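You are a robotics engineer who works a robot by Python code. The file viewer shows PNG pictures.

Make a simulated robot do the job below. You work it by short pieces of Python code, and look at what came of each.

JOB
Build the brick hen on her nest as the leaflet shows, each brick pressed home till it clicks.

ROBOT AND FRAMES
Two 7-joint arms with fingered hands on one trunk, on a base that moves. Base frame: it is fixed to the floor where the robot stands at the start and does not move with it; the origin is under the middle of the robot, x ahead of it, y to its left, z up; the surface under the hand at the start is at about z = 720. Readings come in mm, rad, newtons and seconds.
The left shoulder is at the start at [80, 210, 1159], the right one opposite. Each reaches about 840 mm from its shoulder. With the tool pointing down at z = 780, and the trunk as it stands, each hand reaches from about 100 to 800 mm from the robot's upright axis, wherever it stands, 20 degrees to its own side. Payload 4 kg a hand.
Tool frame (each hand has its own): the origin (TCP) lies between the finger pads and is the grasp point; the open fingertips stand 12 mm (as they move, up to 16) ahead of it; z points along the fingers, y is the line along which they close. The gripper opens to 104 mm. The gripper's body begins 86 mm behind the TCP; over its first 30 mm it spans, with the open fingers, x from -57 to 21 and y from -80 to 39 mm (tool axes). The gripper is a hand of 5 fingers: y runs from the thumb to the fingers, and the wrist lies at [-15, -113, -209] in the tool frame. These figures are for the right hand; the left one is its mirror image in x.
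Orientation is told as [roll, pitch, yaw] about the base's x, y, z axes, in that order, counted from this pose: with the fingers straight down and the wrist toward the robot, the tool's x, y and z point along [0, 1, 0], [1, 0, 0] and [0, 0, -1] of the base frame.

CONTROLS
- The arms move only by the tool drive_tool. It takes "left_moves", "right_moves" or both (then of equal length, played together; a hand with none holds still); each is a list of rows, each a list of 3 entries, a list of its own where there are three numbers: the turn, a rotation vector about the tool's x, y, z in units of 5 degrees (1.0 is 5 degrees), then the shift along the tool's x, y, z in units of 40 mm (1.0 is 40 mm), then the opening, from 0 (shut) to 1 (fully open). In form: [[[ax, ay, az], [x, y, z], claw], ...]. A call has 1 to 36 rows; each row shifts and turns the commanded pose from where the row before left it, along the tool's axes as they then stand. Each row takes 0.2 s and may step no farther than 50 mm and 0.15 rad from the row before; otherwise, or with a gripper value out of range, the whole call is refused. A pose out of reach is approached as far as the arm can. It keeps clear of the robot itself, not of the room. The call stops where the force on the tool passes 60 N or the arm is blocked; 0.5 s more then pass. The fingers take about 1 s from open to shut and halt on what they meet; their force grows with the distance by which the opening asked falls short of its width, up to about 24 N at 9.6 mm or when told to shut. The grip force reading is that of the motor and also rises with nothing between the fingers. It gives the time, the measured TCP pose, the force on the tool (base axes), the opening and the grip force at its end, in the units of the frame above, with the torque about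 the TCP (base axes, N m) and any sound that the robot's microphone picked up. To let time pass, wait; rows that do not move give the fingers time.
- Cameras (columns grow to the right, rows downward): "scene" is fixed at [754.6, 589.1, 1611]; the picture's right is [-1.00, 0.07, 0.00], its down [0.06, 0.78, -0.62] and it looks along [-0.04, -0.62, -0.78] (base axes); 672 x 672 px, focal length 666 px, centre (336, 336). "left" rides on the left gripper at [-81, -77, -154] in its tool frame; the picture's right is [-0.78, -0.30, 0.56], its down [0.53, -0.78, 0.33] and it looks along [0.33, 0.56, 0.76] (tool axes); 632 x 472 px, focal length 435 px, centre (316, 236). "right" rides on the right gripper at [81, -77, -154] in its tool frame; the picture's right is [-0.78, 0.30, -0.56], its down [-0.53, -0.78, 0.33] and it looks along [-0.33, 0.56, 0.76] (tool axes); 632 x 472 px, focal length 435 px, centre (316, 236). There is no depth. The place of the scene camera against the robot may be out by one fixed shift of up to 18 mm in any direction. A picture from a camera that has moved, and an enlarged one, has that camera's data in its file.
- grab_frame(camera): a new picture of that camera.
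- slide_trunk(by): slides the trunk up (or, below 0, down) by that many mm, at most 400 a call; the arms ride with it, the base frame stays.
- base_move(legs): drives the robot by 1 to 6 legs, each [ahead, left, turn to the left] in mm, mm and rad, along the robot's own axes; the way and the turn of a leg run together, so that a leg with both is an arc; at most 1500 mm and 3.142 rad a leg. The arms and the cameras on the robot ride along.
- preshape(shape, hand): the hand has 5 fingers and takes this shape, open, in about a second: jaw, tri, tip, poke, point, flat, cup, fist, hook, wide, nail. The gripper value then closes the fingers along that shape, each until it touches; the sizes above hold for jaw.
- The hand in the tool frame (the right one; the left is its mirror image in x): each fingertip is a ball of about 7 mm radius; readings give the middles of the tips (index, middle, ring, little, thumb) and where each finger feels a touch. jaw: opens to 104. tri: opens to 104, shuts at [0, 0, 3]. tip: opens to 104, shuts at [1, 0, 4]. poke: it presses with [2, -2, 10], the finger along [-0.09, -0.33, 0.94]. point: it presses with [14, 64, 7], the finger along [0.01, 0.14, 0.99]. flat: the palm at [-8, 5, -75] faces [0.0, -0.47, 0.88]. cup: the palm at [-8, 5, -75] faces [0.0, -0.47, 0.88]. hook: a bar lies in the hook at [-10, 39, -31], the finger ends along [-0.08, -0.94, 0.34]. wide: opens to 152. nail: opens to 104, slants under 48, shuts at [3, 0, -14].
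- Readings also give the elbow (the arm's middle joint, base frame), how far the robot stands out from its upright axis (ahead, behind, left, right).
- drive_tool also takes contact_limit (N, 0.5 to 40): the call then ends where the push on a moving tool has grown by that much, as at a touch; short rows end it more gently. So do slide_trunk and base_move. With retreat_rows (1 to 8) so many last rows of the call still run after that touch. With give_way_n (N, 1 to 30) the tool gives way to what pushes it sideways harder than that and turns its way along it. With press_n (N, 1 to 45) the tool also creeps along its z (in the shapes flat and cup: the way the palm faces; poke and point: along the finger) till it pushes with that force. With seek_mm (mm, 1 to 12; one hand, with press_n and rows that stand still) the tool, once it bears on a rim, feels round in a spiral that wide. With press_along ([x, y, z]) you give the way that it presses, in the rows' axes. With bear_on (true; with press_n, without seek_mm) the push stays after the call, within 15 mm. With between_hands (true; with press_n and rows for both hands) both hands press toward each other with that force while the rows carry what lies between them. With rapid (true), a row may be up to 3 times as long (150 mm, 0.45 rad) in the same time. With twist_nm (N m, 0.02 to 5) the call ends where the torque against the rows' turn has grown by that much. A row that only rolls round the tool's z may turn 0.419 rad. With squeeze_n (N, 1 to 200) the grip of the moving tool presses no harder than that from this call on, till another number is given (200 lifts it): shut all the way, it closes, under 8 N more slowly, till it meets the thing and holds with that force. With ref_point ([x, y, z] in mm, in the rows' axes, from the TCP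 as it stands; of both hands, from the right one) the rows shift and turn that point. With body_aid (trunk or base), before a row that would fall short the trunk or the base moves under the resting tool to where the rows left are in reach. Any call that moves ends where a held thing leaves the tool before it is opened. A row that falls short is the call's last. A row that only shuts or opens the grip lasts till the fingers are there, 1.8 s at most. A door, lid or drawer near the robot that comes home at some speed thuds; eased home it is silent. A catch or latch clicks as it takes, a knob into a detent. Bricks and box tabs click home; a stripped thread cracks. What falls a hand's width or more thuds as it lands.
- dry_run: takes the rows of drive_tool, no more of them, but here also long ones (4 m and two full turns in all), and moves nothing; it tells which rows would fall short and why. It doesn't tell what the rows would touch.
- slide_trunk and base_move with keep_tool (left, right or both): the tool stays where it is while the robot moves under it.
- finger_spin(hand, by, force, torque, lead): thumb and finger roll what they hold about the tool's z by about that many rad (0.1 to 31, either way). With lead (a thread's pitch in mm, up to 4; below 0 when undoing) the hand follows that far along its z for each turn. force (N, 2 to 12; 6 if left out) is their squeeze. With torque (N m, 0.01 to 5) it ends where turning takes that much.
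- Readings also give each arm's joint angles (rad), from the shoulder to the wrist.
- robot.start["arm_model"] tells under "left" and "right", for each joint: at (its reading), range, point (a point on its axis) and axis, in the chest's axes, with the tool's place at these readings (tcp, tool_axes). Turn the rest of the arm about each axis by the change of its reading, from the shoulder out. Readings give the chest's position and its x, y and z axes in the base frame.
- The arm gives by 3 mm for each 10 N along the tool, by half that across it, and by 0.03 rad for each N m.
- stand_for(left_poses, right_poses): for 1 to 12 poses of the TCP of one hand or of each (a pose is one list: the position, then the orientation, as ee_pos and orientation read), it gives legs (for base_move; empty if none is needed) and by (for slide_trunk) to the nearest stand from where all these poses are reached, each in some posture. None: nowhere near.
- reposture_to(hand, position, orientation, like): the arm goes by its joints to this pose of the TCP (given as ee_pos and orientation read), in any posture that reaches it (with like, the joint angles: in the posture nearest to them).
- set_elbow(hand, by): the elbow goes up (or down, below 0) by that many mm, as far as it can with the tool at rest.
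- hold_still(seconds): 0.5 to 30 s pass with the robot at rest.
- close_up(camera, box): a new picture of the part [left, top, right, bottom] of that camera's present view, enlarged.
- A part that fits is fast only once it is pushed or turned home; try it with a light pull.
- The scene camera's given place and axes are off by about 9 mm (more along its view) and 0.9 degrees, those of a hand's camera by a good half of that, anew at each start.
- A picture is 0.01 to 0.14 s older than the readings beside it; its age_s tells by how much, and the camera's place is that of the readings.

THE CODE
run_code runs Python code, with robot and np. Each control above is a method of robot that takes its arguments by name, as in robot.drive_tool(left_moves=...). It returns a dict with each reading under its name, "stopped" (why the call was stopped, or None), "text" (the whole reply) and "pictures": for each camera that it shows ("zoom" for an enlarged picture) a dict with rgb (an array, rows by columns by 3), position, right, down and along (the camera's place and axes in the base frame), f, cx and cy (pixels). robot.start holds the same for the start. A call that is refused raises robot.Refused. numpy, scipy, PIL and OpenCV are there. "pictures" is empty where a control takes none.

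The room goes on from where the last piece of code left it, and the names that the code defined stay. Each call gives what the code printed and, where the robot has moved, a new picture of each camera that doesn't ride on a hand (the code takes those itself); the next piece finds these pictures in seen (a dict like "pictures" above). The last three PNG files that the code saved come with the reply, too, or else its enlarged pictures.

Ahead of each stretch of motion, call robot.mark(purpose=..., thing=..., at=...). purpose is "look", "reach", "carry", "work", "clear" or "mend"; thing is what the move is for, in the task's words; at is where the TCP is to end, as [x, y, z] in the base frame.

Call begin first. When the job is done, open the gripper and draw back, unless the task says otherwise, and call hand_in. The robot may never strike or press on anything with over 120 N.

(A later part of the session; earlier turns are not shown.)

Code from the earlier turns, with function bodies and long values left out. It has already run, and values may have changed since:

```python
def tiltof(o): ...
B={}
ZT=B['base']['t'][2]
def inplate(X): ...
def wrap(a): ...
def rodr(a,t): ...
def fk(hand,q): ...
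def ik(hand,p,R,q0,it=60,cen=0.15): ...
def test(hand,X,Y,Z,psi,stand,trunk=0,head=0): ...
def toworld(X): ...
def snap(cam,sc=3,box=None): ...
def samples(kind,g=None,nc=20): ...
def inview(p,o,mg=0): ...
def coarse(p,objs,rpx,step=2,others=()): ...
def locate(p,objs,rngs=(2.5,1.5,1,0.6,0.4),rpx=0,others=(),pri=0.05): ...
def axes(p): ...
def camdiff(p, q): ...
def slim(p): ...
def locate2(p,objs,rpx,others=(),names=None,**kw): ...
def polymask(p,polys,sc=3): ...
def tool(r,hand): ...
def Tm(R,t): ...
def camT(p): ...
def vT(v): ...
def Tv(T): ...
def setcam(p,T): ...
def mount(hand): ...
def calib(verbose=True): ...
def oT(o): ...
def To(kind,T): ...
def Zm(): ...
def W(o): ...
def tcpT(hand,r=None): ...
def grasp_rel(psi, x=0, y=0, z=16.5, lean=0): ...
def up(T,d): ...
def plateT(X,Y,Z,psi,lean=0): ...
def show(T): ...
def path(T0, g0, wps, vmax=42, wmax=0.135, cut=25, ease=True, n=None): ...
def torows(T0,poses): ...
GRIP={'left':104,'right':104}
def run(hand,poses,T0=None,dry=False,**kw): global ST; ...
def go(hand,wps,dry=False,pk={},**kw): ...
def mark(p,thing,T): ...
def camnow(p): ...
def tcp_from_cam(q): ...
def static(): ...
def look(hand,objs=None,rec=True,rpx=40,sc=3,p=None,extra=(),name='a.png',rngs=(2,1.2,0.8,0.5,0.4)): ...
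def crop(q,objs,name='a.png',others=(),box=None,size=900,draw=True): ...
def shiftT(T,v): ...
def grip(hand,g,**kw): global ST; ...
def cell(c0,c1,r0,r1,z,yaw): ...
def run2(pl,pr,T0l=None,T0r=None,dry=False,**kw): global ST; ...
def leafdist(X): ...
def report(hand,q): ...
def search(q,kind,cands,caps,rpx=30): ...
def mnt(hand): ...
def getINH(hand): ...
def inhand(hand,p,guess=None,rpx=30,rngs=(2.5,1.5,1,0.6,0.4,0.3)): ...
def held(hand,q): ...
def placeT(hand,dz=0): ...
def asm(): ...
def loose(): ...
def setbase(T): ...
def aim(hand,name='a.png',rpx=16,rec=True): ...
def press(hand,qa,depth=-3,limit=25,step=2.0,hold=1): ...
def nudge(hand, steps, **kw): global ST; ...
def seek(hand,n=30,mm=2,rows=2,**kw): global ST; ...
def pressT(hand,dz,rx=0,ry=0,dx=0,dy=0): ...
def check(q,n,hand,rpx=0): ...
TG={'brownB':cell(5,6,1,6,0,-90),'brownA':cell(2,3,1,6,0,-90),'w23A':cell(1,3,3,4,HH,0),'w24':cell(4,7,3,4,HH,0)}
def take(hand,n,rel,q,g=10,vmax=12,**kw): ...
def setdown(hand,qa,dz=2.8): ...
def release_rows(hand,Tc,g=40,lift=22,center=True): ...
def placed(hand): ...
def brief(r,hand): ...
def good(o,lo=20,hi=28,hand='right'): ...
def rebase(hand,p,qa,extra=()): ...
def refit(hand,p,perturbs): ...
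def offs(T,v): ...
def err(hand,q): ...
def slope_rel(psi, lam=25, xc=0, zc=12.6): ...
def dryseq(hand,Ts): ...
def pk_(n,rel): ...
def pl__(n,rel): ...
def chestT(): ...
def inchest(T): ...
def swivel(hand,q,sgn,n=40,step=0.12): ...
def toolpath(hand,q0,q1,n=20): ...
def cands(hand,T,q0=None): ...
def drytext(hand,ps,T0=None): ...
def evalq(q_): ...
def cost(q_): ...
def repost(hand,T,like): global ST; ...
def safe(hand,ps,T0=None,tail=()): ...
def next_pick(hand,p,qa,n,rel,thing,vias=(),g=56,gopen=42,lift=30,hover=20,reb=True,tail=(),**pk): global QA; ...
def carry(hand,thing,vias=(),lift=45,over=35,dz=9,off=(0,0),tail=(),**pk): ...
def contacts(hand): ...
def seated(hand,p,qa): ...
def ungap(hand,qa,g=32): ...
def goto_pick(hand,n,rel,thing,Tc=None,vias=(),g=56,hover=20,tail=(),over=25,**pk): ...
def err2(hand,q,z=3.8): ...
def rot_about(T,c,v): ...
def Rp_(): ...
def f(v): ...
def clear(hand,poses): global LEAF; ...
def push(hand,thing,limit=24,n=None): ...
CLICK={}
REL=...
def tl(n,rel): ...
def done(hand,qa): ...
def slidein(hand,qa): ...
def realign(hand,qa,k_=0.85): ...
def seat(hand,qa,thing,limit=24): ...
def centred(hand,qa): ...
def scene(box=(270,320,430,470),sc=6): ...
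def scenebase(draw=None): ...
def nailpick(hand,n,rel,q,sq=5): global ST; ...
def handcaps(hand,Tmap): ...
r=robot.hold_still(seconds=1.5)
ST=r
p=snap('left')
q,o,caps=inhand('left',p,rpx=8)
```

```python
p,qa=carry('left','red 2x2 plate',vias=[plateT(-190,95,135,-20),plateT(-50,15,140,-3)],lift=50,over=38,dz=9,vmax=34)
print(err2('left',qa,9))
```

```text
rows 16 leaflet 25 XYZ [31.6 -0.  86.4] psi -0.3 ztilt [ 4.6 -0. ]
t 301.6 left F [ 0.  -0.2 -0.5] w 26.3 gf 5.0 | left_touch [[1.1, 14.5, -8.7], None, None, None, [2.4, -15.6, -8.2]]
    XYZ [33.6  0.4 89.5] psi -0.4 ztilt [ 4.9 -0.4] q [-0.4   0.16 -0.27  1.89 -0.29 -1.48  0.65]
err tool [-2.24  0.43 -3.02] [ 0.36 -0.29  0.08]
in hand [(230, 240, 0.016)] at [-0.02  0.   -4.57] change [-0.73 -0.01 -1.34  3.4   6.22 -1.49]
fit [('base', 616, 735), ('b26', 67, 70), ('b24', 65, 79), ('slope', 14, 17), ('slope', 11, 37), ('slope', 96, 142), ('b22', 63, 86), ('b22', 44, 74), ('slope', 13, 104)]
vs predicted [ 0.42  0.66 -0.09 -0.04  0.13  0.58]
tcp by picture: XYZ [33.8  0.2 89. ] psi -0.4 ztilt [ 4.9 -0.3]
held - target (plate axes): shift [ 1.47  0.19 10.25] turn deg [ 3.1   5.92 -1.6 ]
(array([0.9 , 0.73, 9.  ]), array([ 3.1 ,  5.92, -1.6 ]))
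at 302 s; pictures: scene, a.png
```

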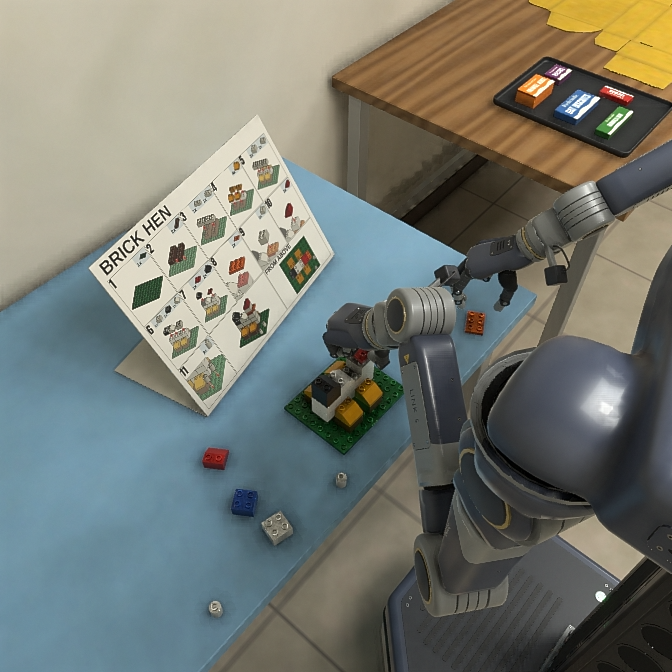

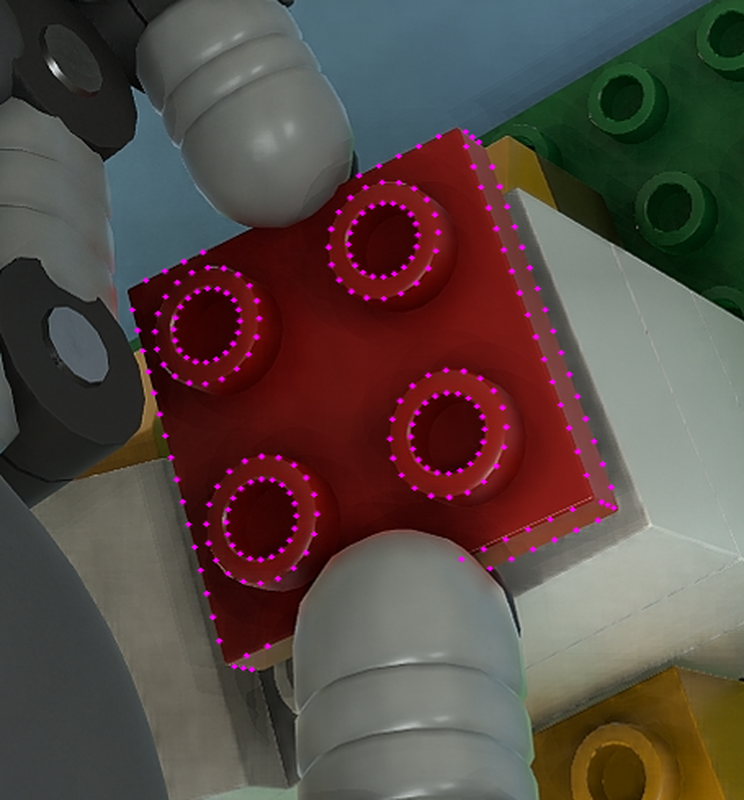

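```python
mark('carry','red 2x2 plate',placeT('left'))
print(show(placeT('left',0)))
setdown('left',qa,dz=3.0);p,qa=aim('left');print('err2',err2('left',qa));contacts('left')
```

```text
XYZ [32.8 -0.3 78.8] psi 1.0 ztilt [10.8 -3.2]
t 303.6 left F [ 0.3 -0.8  1.9] w 26.8 gf 4.8 | left_touch [[1.7, 15.0, -9.6], None, None, None, [1.7, -16.5, -8.3]]
    XYZ [32.2 -0.6 80.9] psi 1.2 ztilt [10.3 -2.9] q [-0.37  0.14 -0.23  1.89 -0.18 -1.45  0.66]
err tool [ 0.8  -0.24  0.7 ] [-0.26  0.46 -0.14]
in hand [(235, 239, 0.017)] at [-0.34 -0.01 -4.58] change [ 0.3  -0.02  0.05  0.65 -1.15  0.3 ]
fit [('base', 595, 772), ('b26', 68, 69), ('b24', 61, 74), ('slope', 23, 70), ('slope', 82, 114), ('b23', 18, 31), ('b22', 57, 76), ('b22', 43, 69), ('slope', 30, 141), ('slope', 12, 53)]
vs predicted [ 0.13  0.38 -0.72  0.29 -0.03  0.51]
tcp by picture: XYZ [32.5 -0.2 82.3] psi 1.2 ztilt [10.3 -3. ]
held - target (plate axes): shift [0.02 0.08 3.56] turn deg [ 0.82 -0.7   0.43]
err2 (array([ 0.1 , -0.01,  3.8 ]), array([ 0.82, -0.7 ,  0.43]))
tips in brick [[-0.4, 20.6, 7.6], [-17.6, 1.1, 49.8], [-1.2, -21.2, 11.5]]
at 304 s; pictures: scene, a.png
```

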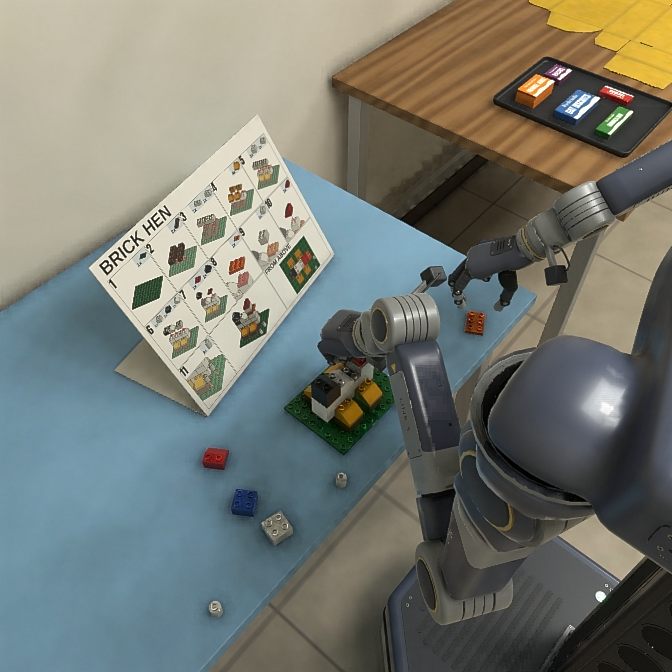

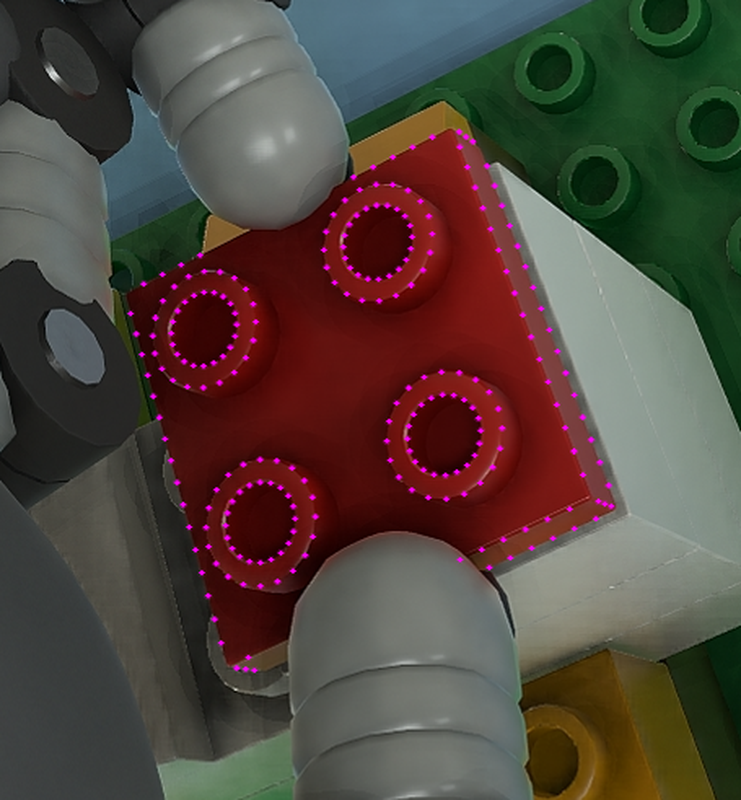

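```python
mark('work','press the red 2x2 plate home',placeT('left'))
r=robot.drive_tool(left_moves=[[[0,0,0],[0,0,0],0]]*3,squeeze_n=16);ST=r;brief(r,'left');print(r.get('heard'))
p,qa=aim('left');print('err2',err2('left',qa));contacts('left')
```

```text
t 304.4 left F [-0.5  0.2  3.6] w 26.1 gf 16.4 | left_mean force [-0.5, 0.55, 3.13] | left_touch [[1.1, 14.8, -8.1], None, None, None, [2.1, -17.4, -7.2]]
    XYZ [32.3 -0.2 80.8] psi 1.2 ztilt [10.3 -2.9] q [-0.37  0.14 -0.23  1.89 -0.18 -1.45  0.66]
None
in hand [(236, 240, 0.016)] at [-0.21 -0.28 -4.56] change [-0.13 -0.29 -0.04  0.79 -0.21  0.08]
fit [('base', 603, 773), ('b26', 67, 70), ('b24', 62, 73), ('slope', 26, 70), ('slope', 82, 109), ('b23', 22, 39), ('b22', 55, 74), ('b22', 37, 67), ('slope', 30, 136), ('slope', 7, 51)]
vs predicted [ 0.16  0.43 -0.77  0.31 -0.13  0.47]
tcp by picture: XYZ [32.6  0.1 82.2] psi 1.2 ztilt [10.3 -3. ]
held - target (plate axes): shift [0.04 0.02 3.44] turn deg [ 1.62 -0.9   0.52]
err2 (array([ 0.16, -0.1 ,  3.8 ]), array([ 1.62, -0.9 ,  0.52]))
tips in brick [[-0.3, 21.0, 7.3], [-16.9, 2.3, 50.7], [0.1, -20.8, 11.5]]
at 304 s; pictures: scene, a.png
```

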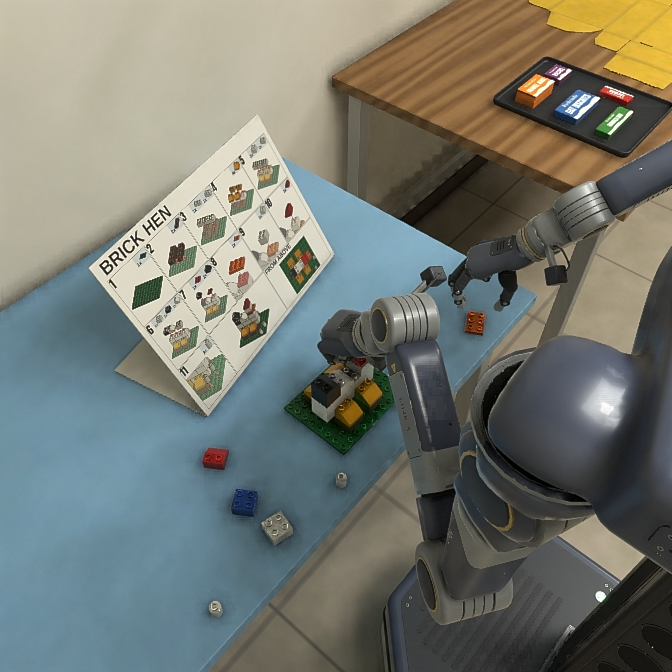

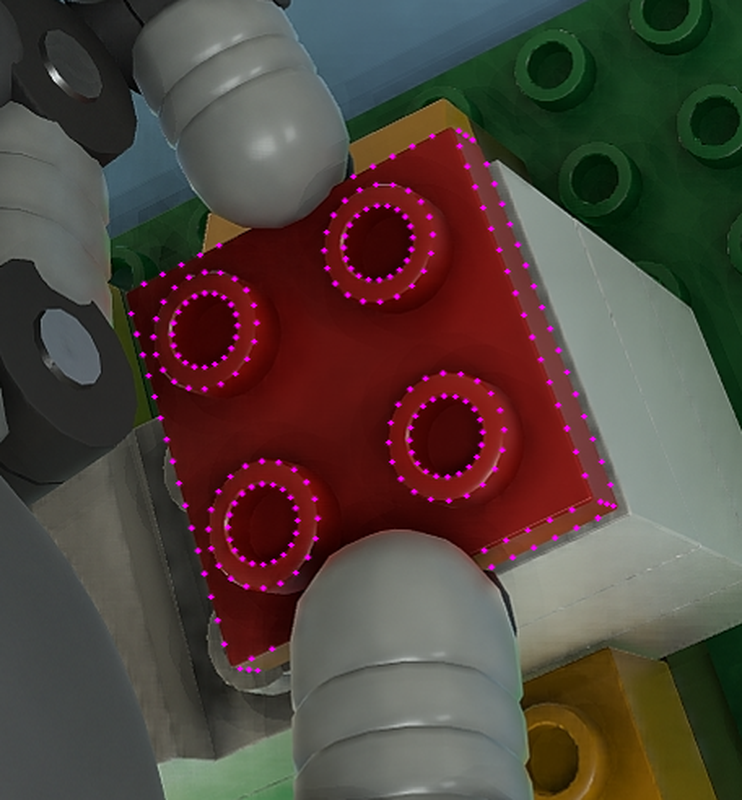

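```python
r=nudge('left',[(0,0,-2.5)]*6+[(0,0,0)],contact_limit=19,squeeze_n=22);CLICK['redpl']=r.get('heard');print(r.get('heard'))
p,qa=aim('left');print('err2',err2('left',qa,0));contacts('left')
```

```text
t 306.5 left F [ 0.6 -1.   3.6] w 25.4 gf 21.8 STOP: stopped in row 7 (left hand): the force on the tool changed by as much as was asked; the commanded pose now li | left_touch [[2.3, 14.8, -8.2], None, None, None, [1.0, -17.1, -7.6]] | heard click
    XYZ [32.4  3.4 78.2] psi 1.1 ztilt [10.6 -2.2] q [-0.36  0.13 -0.22  1.88 -0.18 -1.41  0.66]
force plate axes [0.29 1.13 3.6 ]
click
in hand [(227, 239, 0.018)] at [-0.52 -0.18 -4.83] change [ 0.23  0.13  0.32 -2.36  1.21  0.9 ]
fit [('base', 636, 757), ('b26', 52, 54), ('b24', 60, 73), ('slope', 15, 64), ('slope', 76, 103), ('b23', 29, 49), ('b22', 61, 74), ('b22', 37, 55), ('slope', 22, 105)]
vs predicted [-0.94  3.63 -2.05  1.4   1.88  3.94]
tcp by picture: XYZ [32.3  0.1 78.6] psi 0.3 ztilt [10.7 -2.4]
held - target (plate axes): shift [-0.05  0.12  0.15] turn deg [-0.03 -0.12  0.55]
err2 (array([-0.1 ,  0.17,  0.  ]), array([-0.03, -0.12,  0.55]))
tips in brick [[0.0, 21.1, 7.4], [-19.2, -0.2, 51.1], [-0.5, -20.5, 11.6]]
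at 306 s; pictures: scene, a.png
```

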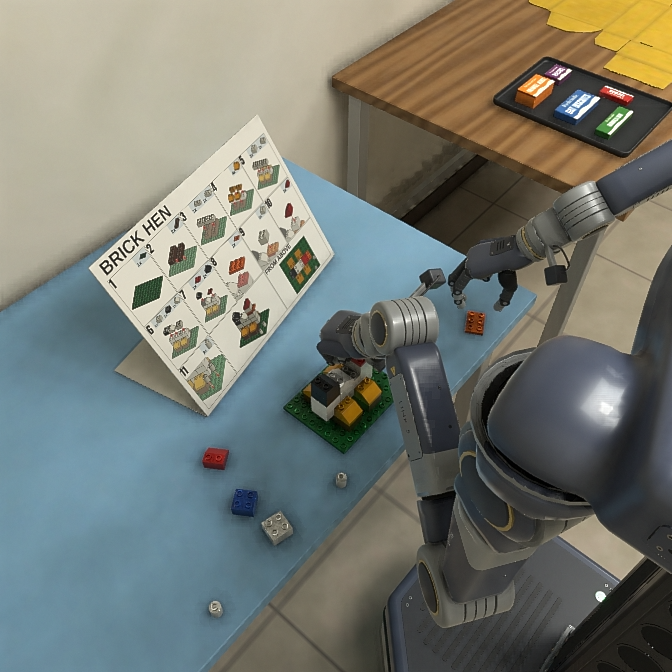

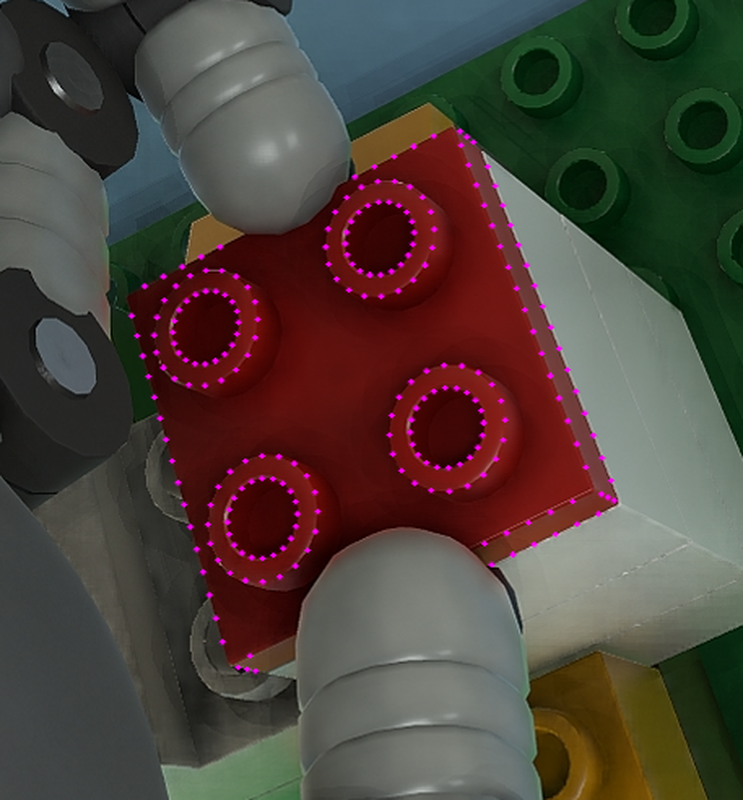

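```python
done('left',qa)
for n in ['blue','w22A','redsl','eggA','eggB','orange']:
    if n in B: print(n,show(W(B[n])))
print([k for k in B])
print(show(W(B['w22A'])@REL['w22A']))
q=next_pick('left',p,qa,'w22A',REL['w22A'],'white 2x2 brick',vias=[plateT(-40,-25,150,-25),plateT(-150,-60,125,-70)],g=56,gopen=44,lift=42,hover=30)
```

```text
DONE? redpl True [-0.1   0.17  0.  ] [-0.03 -0.12  0.55]
blue XYZ [-236.    -9.2   -0. ] psi -56.3 ztilt [ 0. -0.]
w22A XYZ [-232.5  -71.3   -0. ] psi -13.5 ztilt [ 0. -0.]
redsl XYZ [-213.    77.5   -0. ] psi 33.2 ztilt [ 0. -0.]
eggA XYZ [-117.5  -90.8   -0. ] psi 130.4 ztilt [ 0. -0.]
eggB XYZ [-364.3  -88.5   -0. ] psi 129.4 ztilt [-0. -0.]
orange XYZ [273.5 -67.1  -0. ] psi 28.3 ztilt [ 0. -0.]
['brownA', 'w24', 'w23A', 'w23B', 'orange', 'redpl', 'w22A', 'w22B', 'w22C', 'w22D', 'black', 'blue', 'brownB', 'yelA', 'yelB', 'yelC', 'yelD', 'redsl', 'whsl', 'blsl', 'eggA', 'eggB', 'base']
XYZ [-232.5  -71.3   18.7] psi -103.5 ztilt [-0.  0.]
fit [('slope', 18, 187)]
vs predicted [-2.62 -0.68  0.39  1.66 -2.32  1.69]
tcp by picture: XYZ [30.6  6.1 79.8] psi 1.0 ztilt [10.3 -1.8]
plate moved False [ 1.3   2.68 -0.59  0.07 -0.02  0.87]
rows 21 leaflet 161 XYZ [-234.9  -70.4   18.7] psi -104.3 ztilt [-0. -0.]
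t 311.4 left F [ 0.9 -0.3  0.4] w 55.6 gf 0.0
    XYZ [-238.5  -72.2   47.9] psi -104.2 ztilt [ 0.  -0.2] q [ 1.33  0.54 -1.17  1.57  1.16 -1.94 -1.72]
err tool [-2.56 -3.    0.79] [-0.07 -0.23 -0.17]
fit [('p23', 210, 349), ('b22', 263, 286), ('b22', 97, 143), ('egg', 76, 92)]
vs predicted [ 0.17  0.18  1.   -0.68 -0.08 -0.07]
tcp by picture: XYZ [-237.9  -71.    48.9] psi -104.2 ztilt [ 0.  -0.3]
at 311 s; pictures: scene, a.png
```

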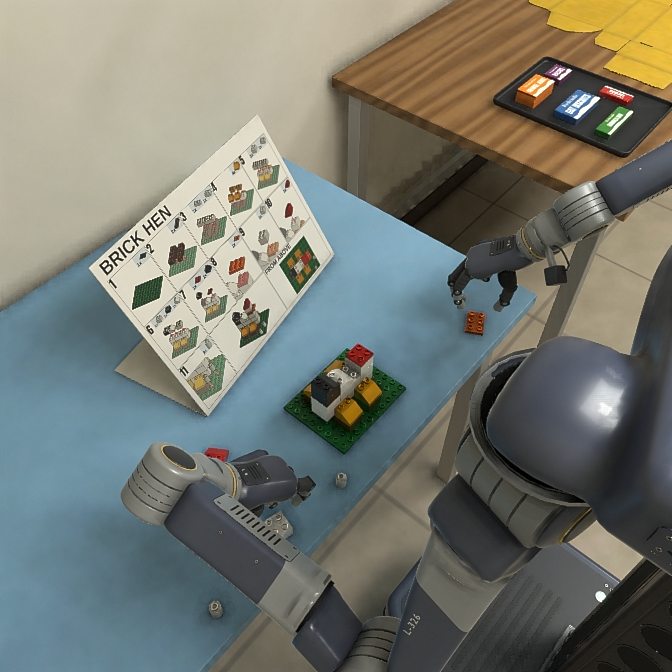

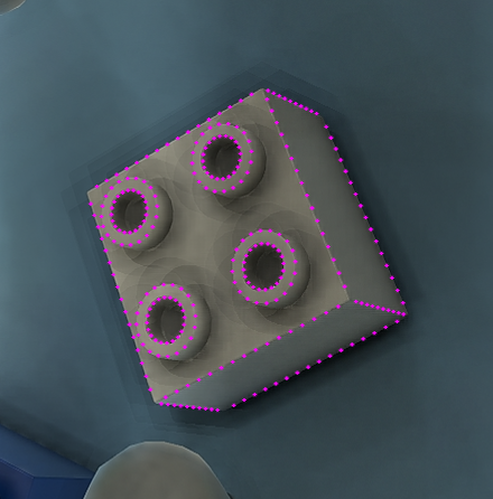

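```python
scenebase('b.png')
relO=grasp_rel(0,-7,0,0)
print(show(pk_('orange',relO)),show(pl__('orange',relO)))
print(B['orange']['t'],ZT)
```

```text
scene: plate moved [-1.16 -0.94  0.    0.    0.   -0.15] [(1102, 1185, 0.032)] from start [ 4.75 -7.49  0.  ] -0.34818463190433135
XYZ [266.2 -75.5   0. ] psi 27.6 ztilt [0. 0.] XYZ [33.   0.  89.7] psi 0.0 ztilt [0. 0.]
[ 456.61 -156.2   719.97] 719.9738168488325
at 311 s; pictures: b.png
```

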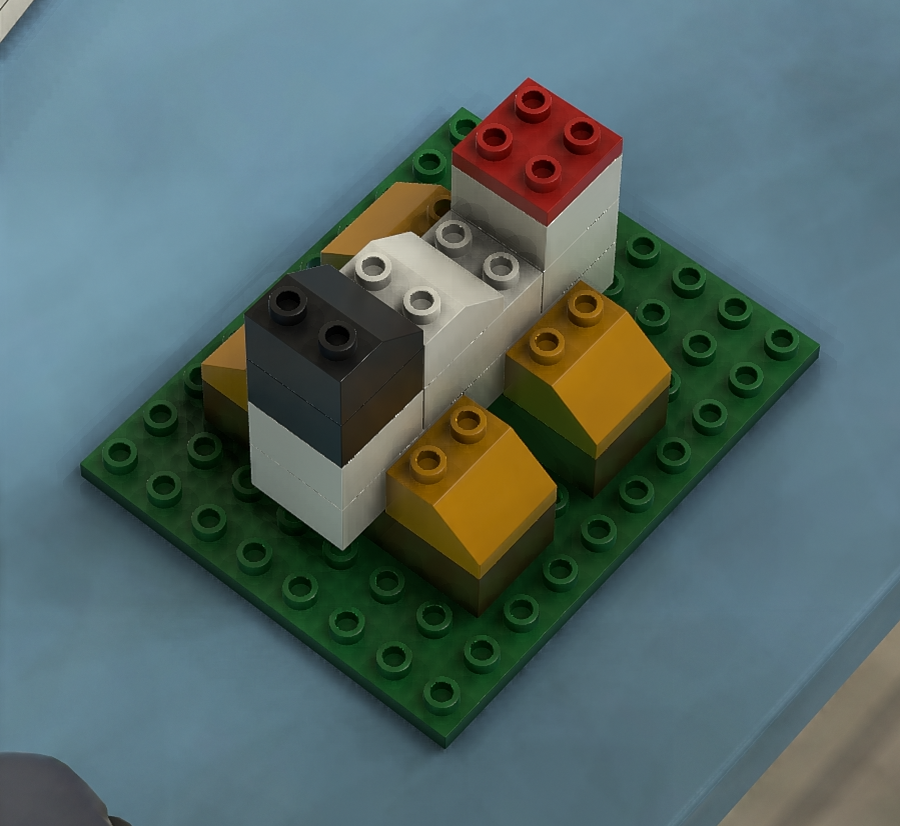

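```python
Tg=pk_('orange',relO);mark('reach','orange 2x3 plate',Tg)
r=robot.preshape(shape='nail',hand='right');ST=r;GRIP['right']=104;brief(r,'right')
T0=tcpT('right')
ps=path(T0,104,[(up(Tg,36),42),(up(Tg,17),42)],vmax=10,cut=6)
print(len(ps));safe('right',ps,None,[up(Tg,-4)])
r=run('right',ps);print(r['right_fingertips'],r['right_width'])
p,q=look('right',objs=loose());crop(q,[B['orange']],others=handcaps('right',tcp_from_cam(q)),size=800)
```

```text
t 312.4 right F [ 0.  -0.1  0.3] w 94.1 gf 0.1
    XYZ [266.7 -73.4  61.7] psi 27.6 ztilt [ 0.2 -0. ] q [ 1.42  1.47 -2.33  2.12  0.46 -0.47  0.84]
6
t 314.8 right F [-0.3 -0.3 -0.7] w 42.6 gf 0.0
    XYZ [263.6 -76.5  18.4] psi 27.6 ztilt [ 0.2 -0. ] q [ 1.45  1.31 -2.4   2.    0.35 -0.46  0.8 ]
err tool [ 2.81  0.37 -1.44] [ 0.12 -0.18 -0.03]
[[-0.1, 28.5, -14.7], [-9.1, -4.3, -46.9], [-24.9, -7.1, -56.5], [-36.9, -7.9, -61.6], [1.1, -28.4, -14.7]] 42.6
fit [('p23', 309, 328)]
vs predicted [-1.44 -0.25  0.02 -1.47  0.49  0.02]
tcp by picture: XYZ [264.4 -76.4  17.9] psi 27.4 ztilt [ 0.5 -0.1]
at 315 s; pictures: scene, a.png
```

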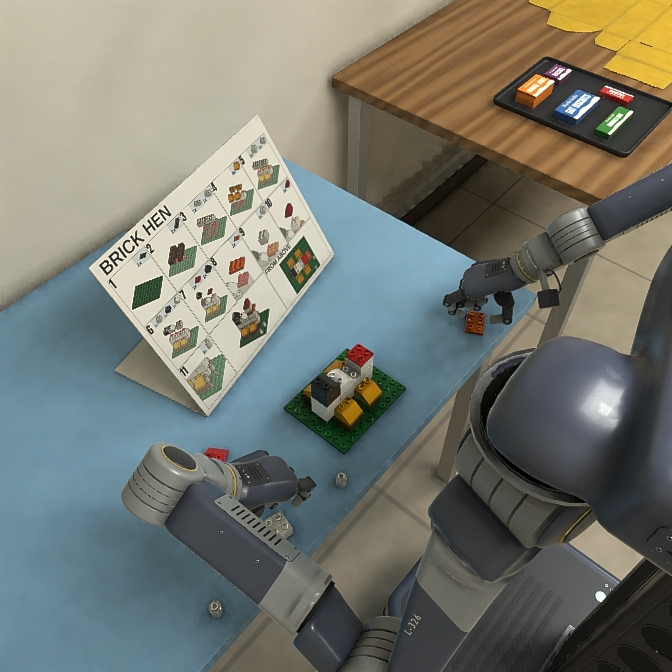

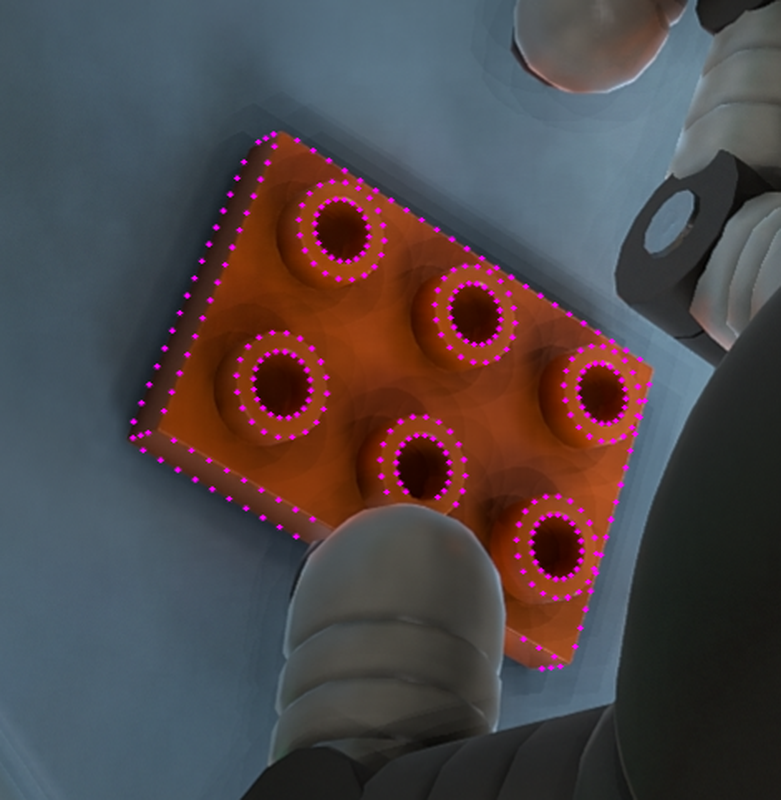

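```python
o=nailpick('right','orange',relO,q)
```

```text
t 315.8 right F [-0.1 -0.3  0.6] w 42.6 gf 0.1
    XYZ [266.7 -75.4  -1.7] psi 27.5 ztilt [-0.5 -0.3] q [ 1.46  1.26 -2.42  1.94  0.32 -0.41  0.79]
err tool [ 0.01 -0.11 -0.92] [0.   0.57 0.07]
t 317.1 right F [ 0.8 -0.5  0.2] w 42.9 gf 0.0 | right_mean force [-0.16, -0.1, 0.03] | right_touch [[5.1, 24.7, -6.3], None, None, None, None]
    XYZ [267.  -76.   -5.6] psi 27.5 ztilt [-0.4 -0.2] q [ 1.46  1.25 -2.43  1.92  0.31 -0.4   0.79]
t 318.8 right F [-1.2  0.3  4.2] w 26.4 gf 4.9 | right_touch [[1.2, 15.9, -10.0], None, None, None, [-0.2, -17.0, -9.4]]
    XYZ [266.6 -76.   -6.2] psi 27.5 ztilt [-0.5 -0.3] q [ 1.46  1.25 -2.43  1.92  0.32 -0.4   0.79]
[[3.1, 19.7, -13.6], [-9.2, -4.3, -53.9], [-24.5, -7.1, -61.9], [-36.5, -8.2, -66.9], [1.1, -22.2, -15.5]]
in hand [(247, 331, 0.035)] at [-5.94 -0.67 -7.03] change [-0.9  -1.27  0.79 -0.04  0.12  1.66]
tilt [0.   0.02] z 1.462651151230716
tips in brick [[-8.4, 20.6, 6.7], [3.5, -3.8, 46.8], [-7.6, -21.3, 8.5]]
at 319 s; pictures: scene, b.png
```

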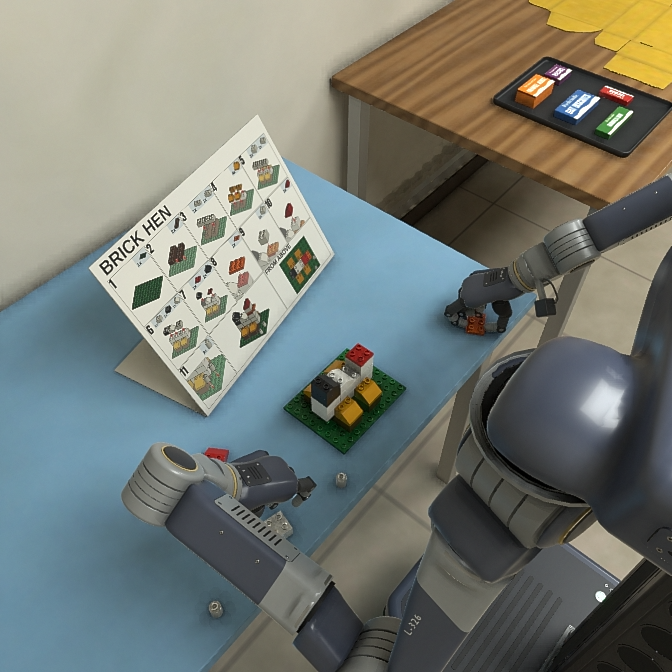

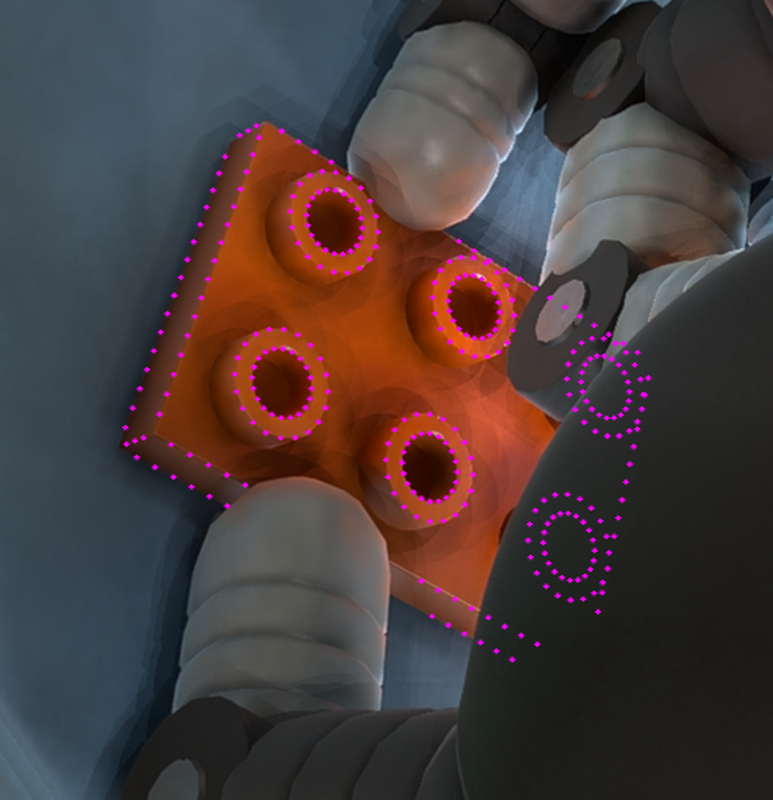

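```python
mark('carry','orange 2x3 plate',placeT('right'))
r=nudge('right',[(0,0,5),(0,0,8),(0,0,8),(0,0,8),(0,0,5)])
p=snap('right');q,o,caps=inhand('right',p,rpx=16);crop(q,[o],others=caps,size=700,name='b.png');contacts('right');print(show(placeT('right')))
```

```text
t 320.1 right F [ 0.   0.1 -0.4] w 26.0 gf 5.4 | right_touch [[-0.4, 15.2, -10.3], None, None, None, [-0.1, -17.0, -8.8]]
    XYZ [267.6 -75.7  26.5] psi 27.5 ztilt [-0.4 -0.2] q [ 1.45  1.35 -2.39  2.02  0.38 -0.43  0.8 ]
force plate axes [-0.07 -0.07 -0.4 ]
in hand [(237, 333, 0.041)] at [-6.08 -0.72 -6.55] change [ 0.13 -0.05 -0.48  1.04 -4.91 -0.53]
tips in brick [[-8.1, 20.7, 7.5], [8.0, -0.5, 50.2], [-6.7, -21.2, 10.0]]
XYZ [33.4  0.7 83.7] psi -1.1 ztilt [-5.3 -1. ]
at 320 s; pictures: scene, b.png
```

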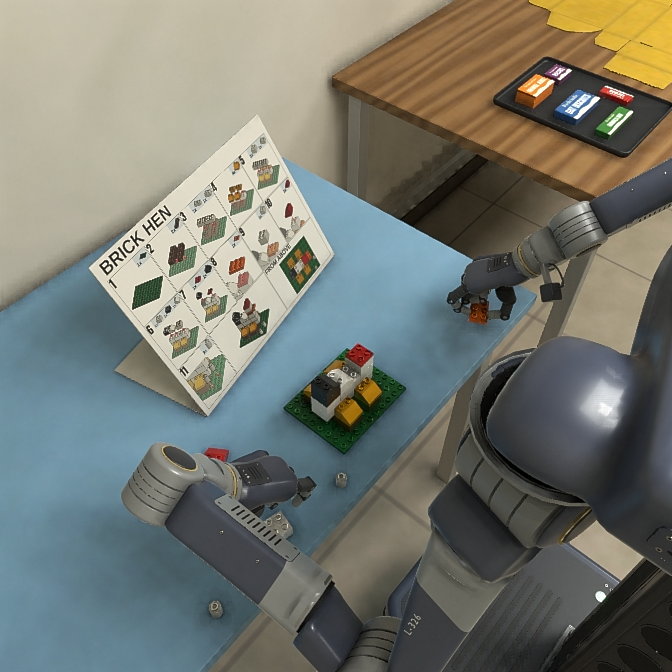

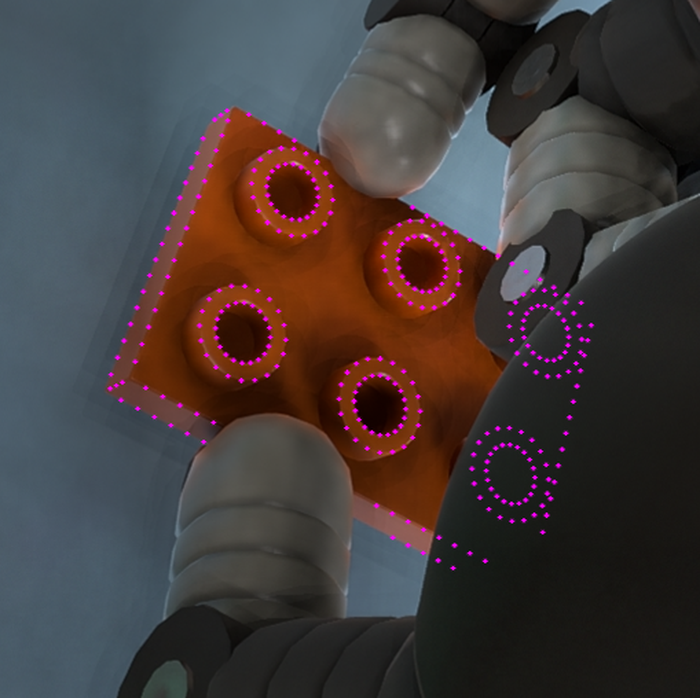

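```python
T0=tcpT('right');g=0
Tv_=offs(placeT('right',42),[95,-28,0])
ps=path(T0,g,[(Tv_,g),(placeT('right',30),g),(placeT('right',9),g)],cut=18,vmax=30)
print(len(ps),clear('right',ps));safe('right',ps,None,[placeT('right')])
for T,_ in ps: print(show(T))
r=run('right',ps);assert not r['stopped']
p,qa=aim('right');print(err2('right',qa,9));contacts('right')
```

```text
12 181
XYZ [256.5 -71.8  34.5] psi 25.2 ztilt [-0.8 -0.4]
XYZ [234.2 -64.1  50.3] psi 20.6 ztilt [-1.5 -0.6]
XYZ [211.9 -56.3  66.2] psi 16.0 ztilt [-2.3 -0.8]
XYZ [189.7 -48.6  82. ] psi 11.5 ztilt [-3.1 -1. ]
XYZ [167.4 -40.8  97.9] psi 6.9 ztilt [-3.9 -1. ]
XYZ [145.1 -33.1 113.7] psi 2.3 ztilt [-4.7 -1. ]
XYZ [121.4 -25.3 124.1] psi -1.0 ztilt [-5.3 -1. ]
XYZ [ 94.6 -17.3 121.4] psi -1.1 ztilt [-5.3 -1. ]
XYZ [ 67.5  -9.3 118. ] psi -1.1 ztilt [-5.3 -1. ]
XYZ [ 41.4  -1.6 113.7] psi -1.1 ztilt [-5.3 -1. ]
XYZ [ 33.7   0.6 100.9] psi -1.1 ztilt [-5.3 -1. ]
XYZ [33.4  0.7 92.7] psi -1.1 ztilt [-5.3 -1. ]
t 323.6 right F [0.6 0.1 0.4] w 25.8 gf 5.5 | right_touch [[-0.6, 15.2, -9.3], None, None, None, [0.2, -17.0, -9.4]]
    XYZ [32.3 -0.7 93.3] psi -0.8 ztilt [-5.3 -0.6] q [ 0.43  0.84 -1.63  1.87  0.24 -1.52  1.4 ]
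err tool [ 1.1  -1.42 -0.48] [-0.46 -0.01 -0.41]
in hand [(238, 335, 0.04)] at [-6.21 -0.86 -6.92] change [ 0.14 -0.14  0.35 -0.71 -4.42 -0.25]
fit [('base', 620, 788), ('b26', 88, 96), ('b26', 47, 52), ('b23', 36, 42), ('b24', 27, 60), ('slope', 46, 81), ('slope', 14, 16), ('slope', 141, 190), ('slope', 198, 214), ('b23', 151, 213), ('b22', 47, 82), ('b22', 43, 67), ('b22', 80, 94), ('b22', 60, 77), ('slope', 175, 222), ('slope', 187, 214), ('p22', 35, 57)]
vs predicted [-1.31 -0.52  0.46 -0.1   0.33  0.24]
tcp by picture: XYZ [32.2 -0.5 93.7] psi -0.8 ztilt [-5.3 -0.5]
held - target (plate axes): shift [-0.97 -1.4  10.36] turn deg [-0.16 -4.48  0.05]
(array([-0.82, -1.25, 10.02]), array([-0.16, -4.48,  0.05]))
tips in brick [[-7.7, 20.7, 8.0], [11.7, -0.9, 49.1], [-6.1, -21.2, 9.9]]
at 324 s; pictures: scene, a.png
```

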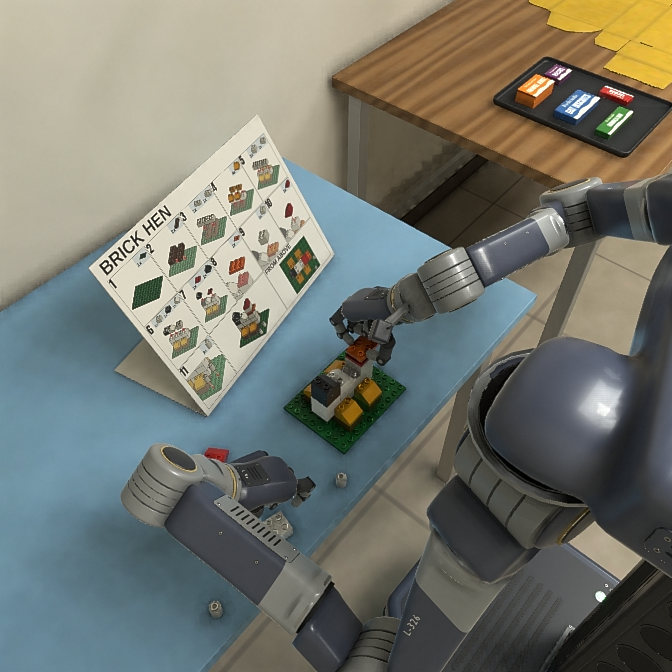

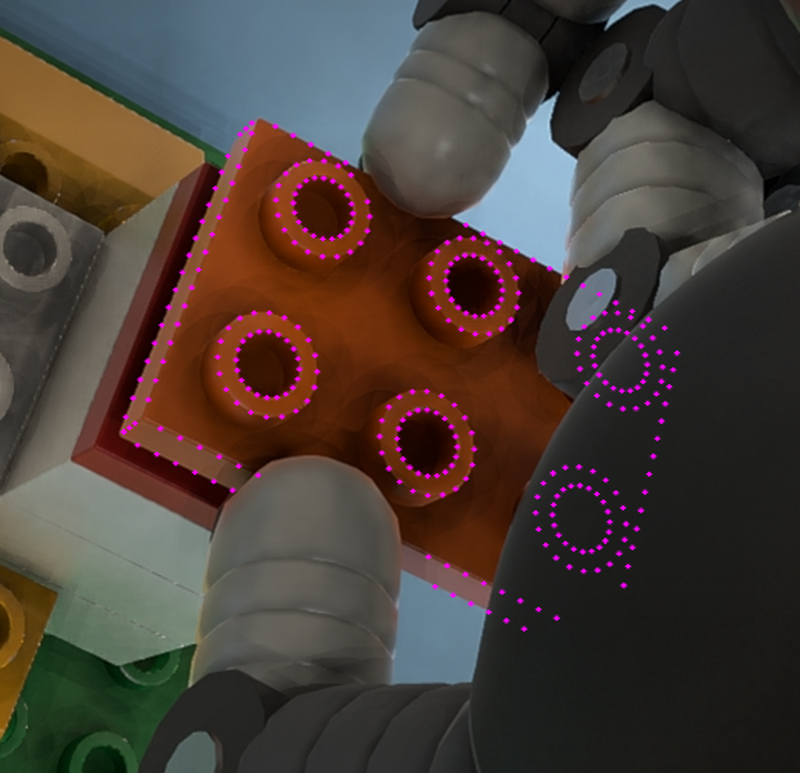

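```python
print(show(placeT('right',0)))
setdown('right',qa,dz=3.0);p,qa=aim('right');print('err2',err2('right',qa));contacts('right')
```

```text
XYZ [32.7  0.9 83.9] psi -0.8 ztilt [-9.7 -0.3]
t 325.2 right F [-1.1 -1.2  3.1] w 26.0 gf 5.0 | right_touch [[0.1, 14.9, -9.3], None, None, None, [0.2, -17.6, -8.4]]
    XYZ [32.6  0.6 87. ] psi -0.9 ztilt [-9.9 -0.7] q [ 0.52  0.81 -1.67  1.88  0.23 -1.42  1.4 ]
err tool [ 0.15 -0.31 -0.09] [0.35 0.15 0.12]
in hand [(242, 334, 0.041)] at [-6.28 -0.76 -6.82] change [ 0.06  0.09 -0.11  0.12  0.42  0.64]
fit [('base', 585, 740), ('b26', 94, 100), ('b26', 49, 54), ('b23', 40, 46), ('b24', 27, 69), ('slope', 47, 75), ('slope', 7, 22), ('slope', 154, 195), ('slope', 194, 214), ('b23', 139, 172), ('b22', 27, 56), ('b22', 29, 55), ('b22', 59, 76), ('b22', 51, 70), ('slope', 175, 197), ('slope', 179, 214), ('p22', 40, 51)]
vs predicted [ 0.14 -0.67 -0.8  -0.2   0.88  0.88]
tcp by picture: XYZ [32.4  0.7 87.9] psi -1.0 ztilt [-9.7 -0.6]
held - target (plate axes): shift [-0.29 -0.13  3.92] turn deg [-0.17  0.41  0.45]
err2 (array([-0.25, -0.08,  3.8 ]), array([-0.17,  0.41,  0.45]))
tips in brick [[-7.6, 20.8, 8.0], [11.2, -1.0, 49.3], [-6.4, -21.2, 10.0]]
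at 325 s; pictures: scene, a.png
```

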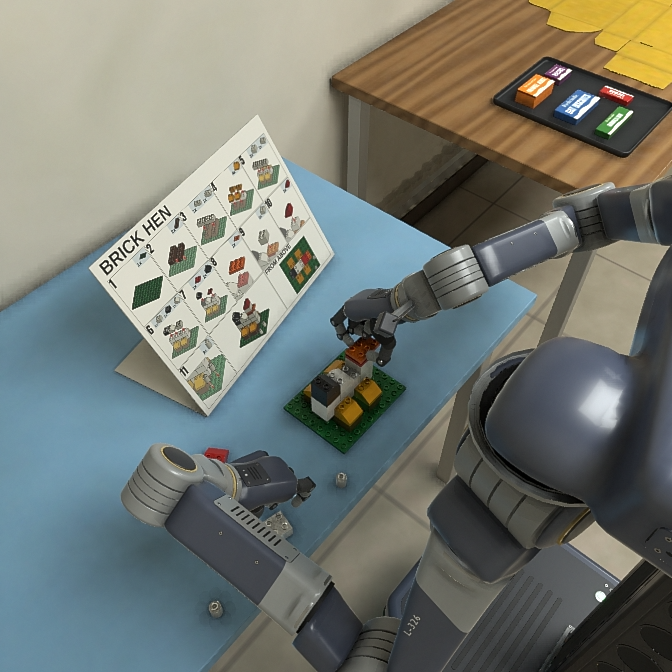

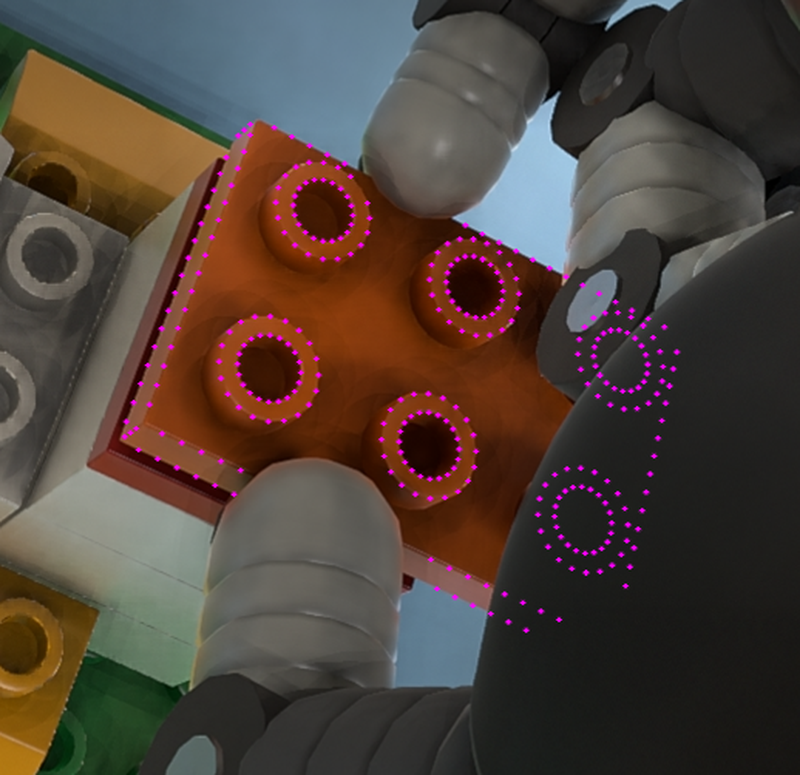

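```python
mark('work','press the orange 2x3 plate home',placeT('right'))
r=robot.drive_tool(right_moves=[[[0,0,0],[0,0,0],0]]*3,squeeze_n=16);ST=r;brief(r,'right')
p,qa=aim('right');s,t=err2('right',qa);print('err2',s,t);contacts('right')
if np.hypot(*s[:2])<0.68 and abs(t).max()<2.5:
    r=nudge('right',[(0,0,-2.5)]*6+[(0,0,0)],contact_limit=19,squeeze_n=22);CLICK['orange']=r.get('heard');print(r.get('heard'))
    p,qa=aim('right');print('err2',err2('right',qa,0));contacts('right')
```

```text
t 325.9 right F [ 0.1 -1.   3. ] w 25.3 gf 16.0 | right_mean force [-0.26, -0.71, 2.82] | right_touch [[-1.1, 15.0, -7.5], None, None, None, [-1.4, -15.5, -7.9]]
    XYZ [32.5  0.5 87.1] psi -0.9 ztilt [-9.9 -0.7] q [ 0.52  0.81 -1.67  1.88  0.23 -1.42  1.4 ]
in hand [(247, 334, 0.037)] at [-6.31 -0.64 -6.63] change [ 0.    0.12 -0.19 -0.61  0.13  0.04]
fit [('base', 593, 741), ('b26', 85, 100), ('b26', 43, 53), ('b23', 38, 46), ('b24', 28, 69), ('slope', 45, 75), ('slope', 12, 22), ('slope', 154, 195), ('slope', 196, 214), ('b23', 134, 172), ('b22', 27, 56), ('b22', 31, 55), ('b22', 60, 76), ('b22', 49, 70), ('slope', 177, 197), ('slope', 182, 214), ('p22', 38, 51)]
vs predicted [-0.01 -0.56 -0.66 -0.2   1.07  1.04]
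tcp by picture: XYZ [32.4  0.6 87.8] psi -1.1 ztilt [-9.7 -0.5]
held - target (plate axes): shift [-0.3  -0.12  3.67] turn deg [-0.73  0.54  0.45]
err2 [-0.35 -0.18  3.8 ] [-0.73  0.54  0.45]
tips in brick [[-7.7, 20.5, 8.0], [11.0, -3.4, 49.9], [-6.5, -21.4, 9.9]]
t 327.5 right F [-1.9  1.3 20.1] w 26.8 gf 22.1 | right_touch [[1.0, 14.9, -14.5], None, None, None, [0.1, -16.7, -10.2]] | heard click
    XYZ [33.8  0.2 81. ] psi -0.7 ztilt [-10.1  -0.5] q [ 0.54  0.79 -1.69  1.87  0.21 -1.39  1.4 ]
force plate axes [ 0.37 -2.27 20.1 ]
click
in hand [(237, 336, 0.037)] at [ -5.41  -0.49 -10.93] change [-0.2   0.16  4.4   0.44 -0.93 -0.56]
fit [('base', 575, 708), ('b26', 92, 97), ('b26', 49, 57), ('b23', 42, 48), ('b24', 25, 64), ('slope', 43, 73), ('slope', 15, 20), ('slope', 158, 200), ('slope', 201, 214), ('b23', 141, 172), ('b22', 28, 54), ('b22', 36, 52), ('b22', 63, 74), ('b22', 50, 68), ('slope', 178, 197), ('slope', 183, 214), ('p22', 40, 53)]
vs predicted [-2.09 -0.75 -0.04 -0.44  1.54  0.57]
tcp by picture: XYZ [32.7  0.4 80. ] psi -0.9 ztilt [-10.   -0.4]
held - target (plate axes): shift [-0.09 -0.09  0.16] turn deg [-0.09 -0.12  0.03]
err2 (array([-0.04, -0.02,  0.  ]), array([-0.09, -0.12,  0.03]))
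tips in brick [[-7.2, 19.3, 6.7], [11.9, -3.1, 45.4], [-8.3, -21.7, 7.0]]
at 328 s; pictures: scene, a.png
```

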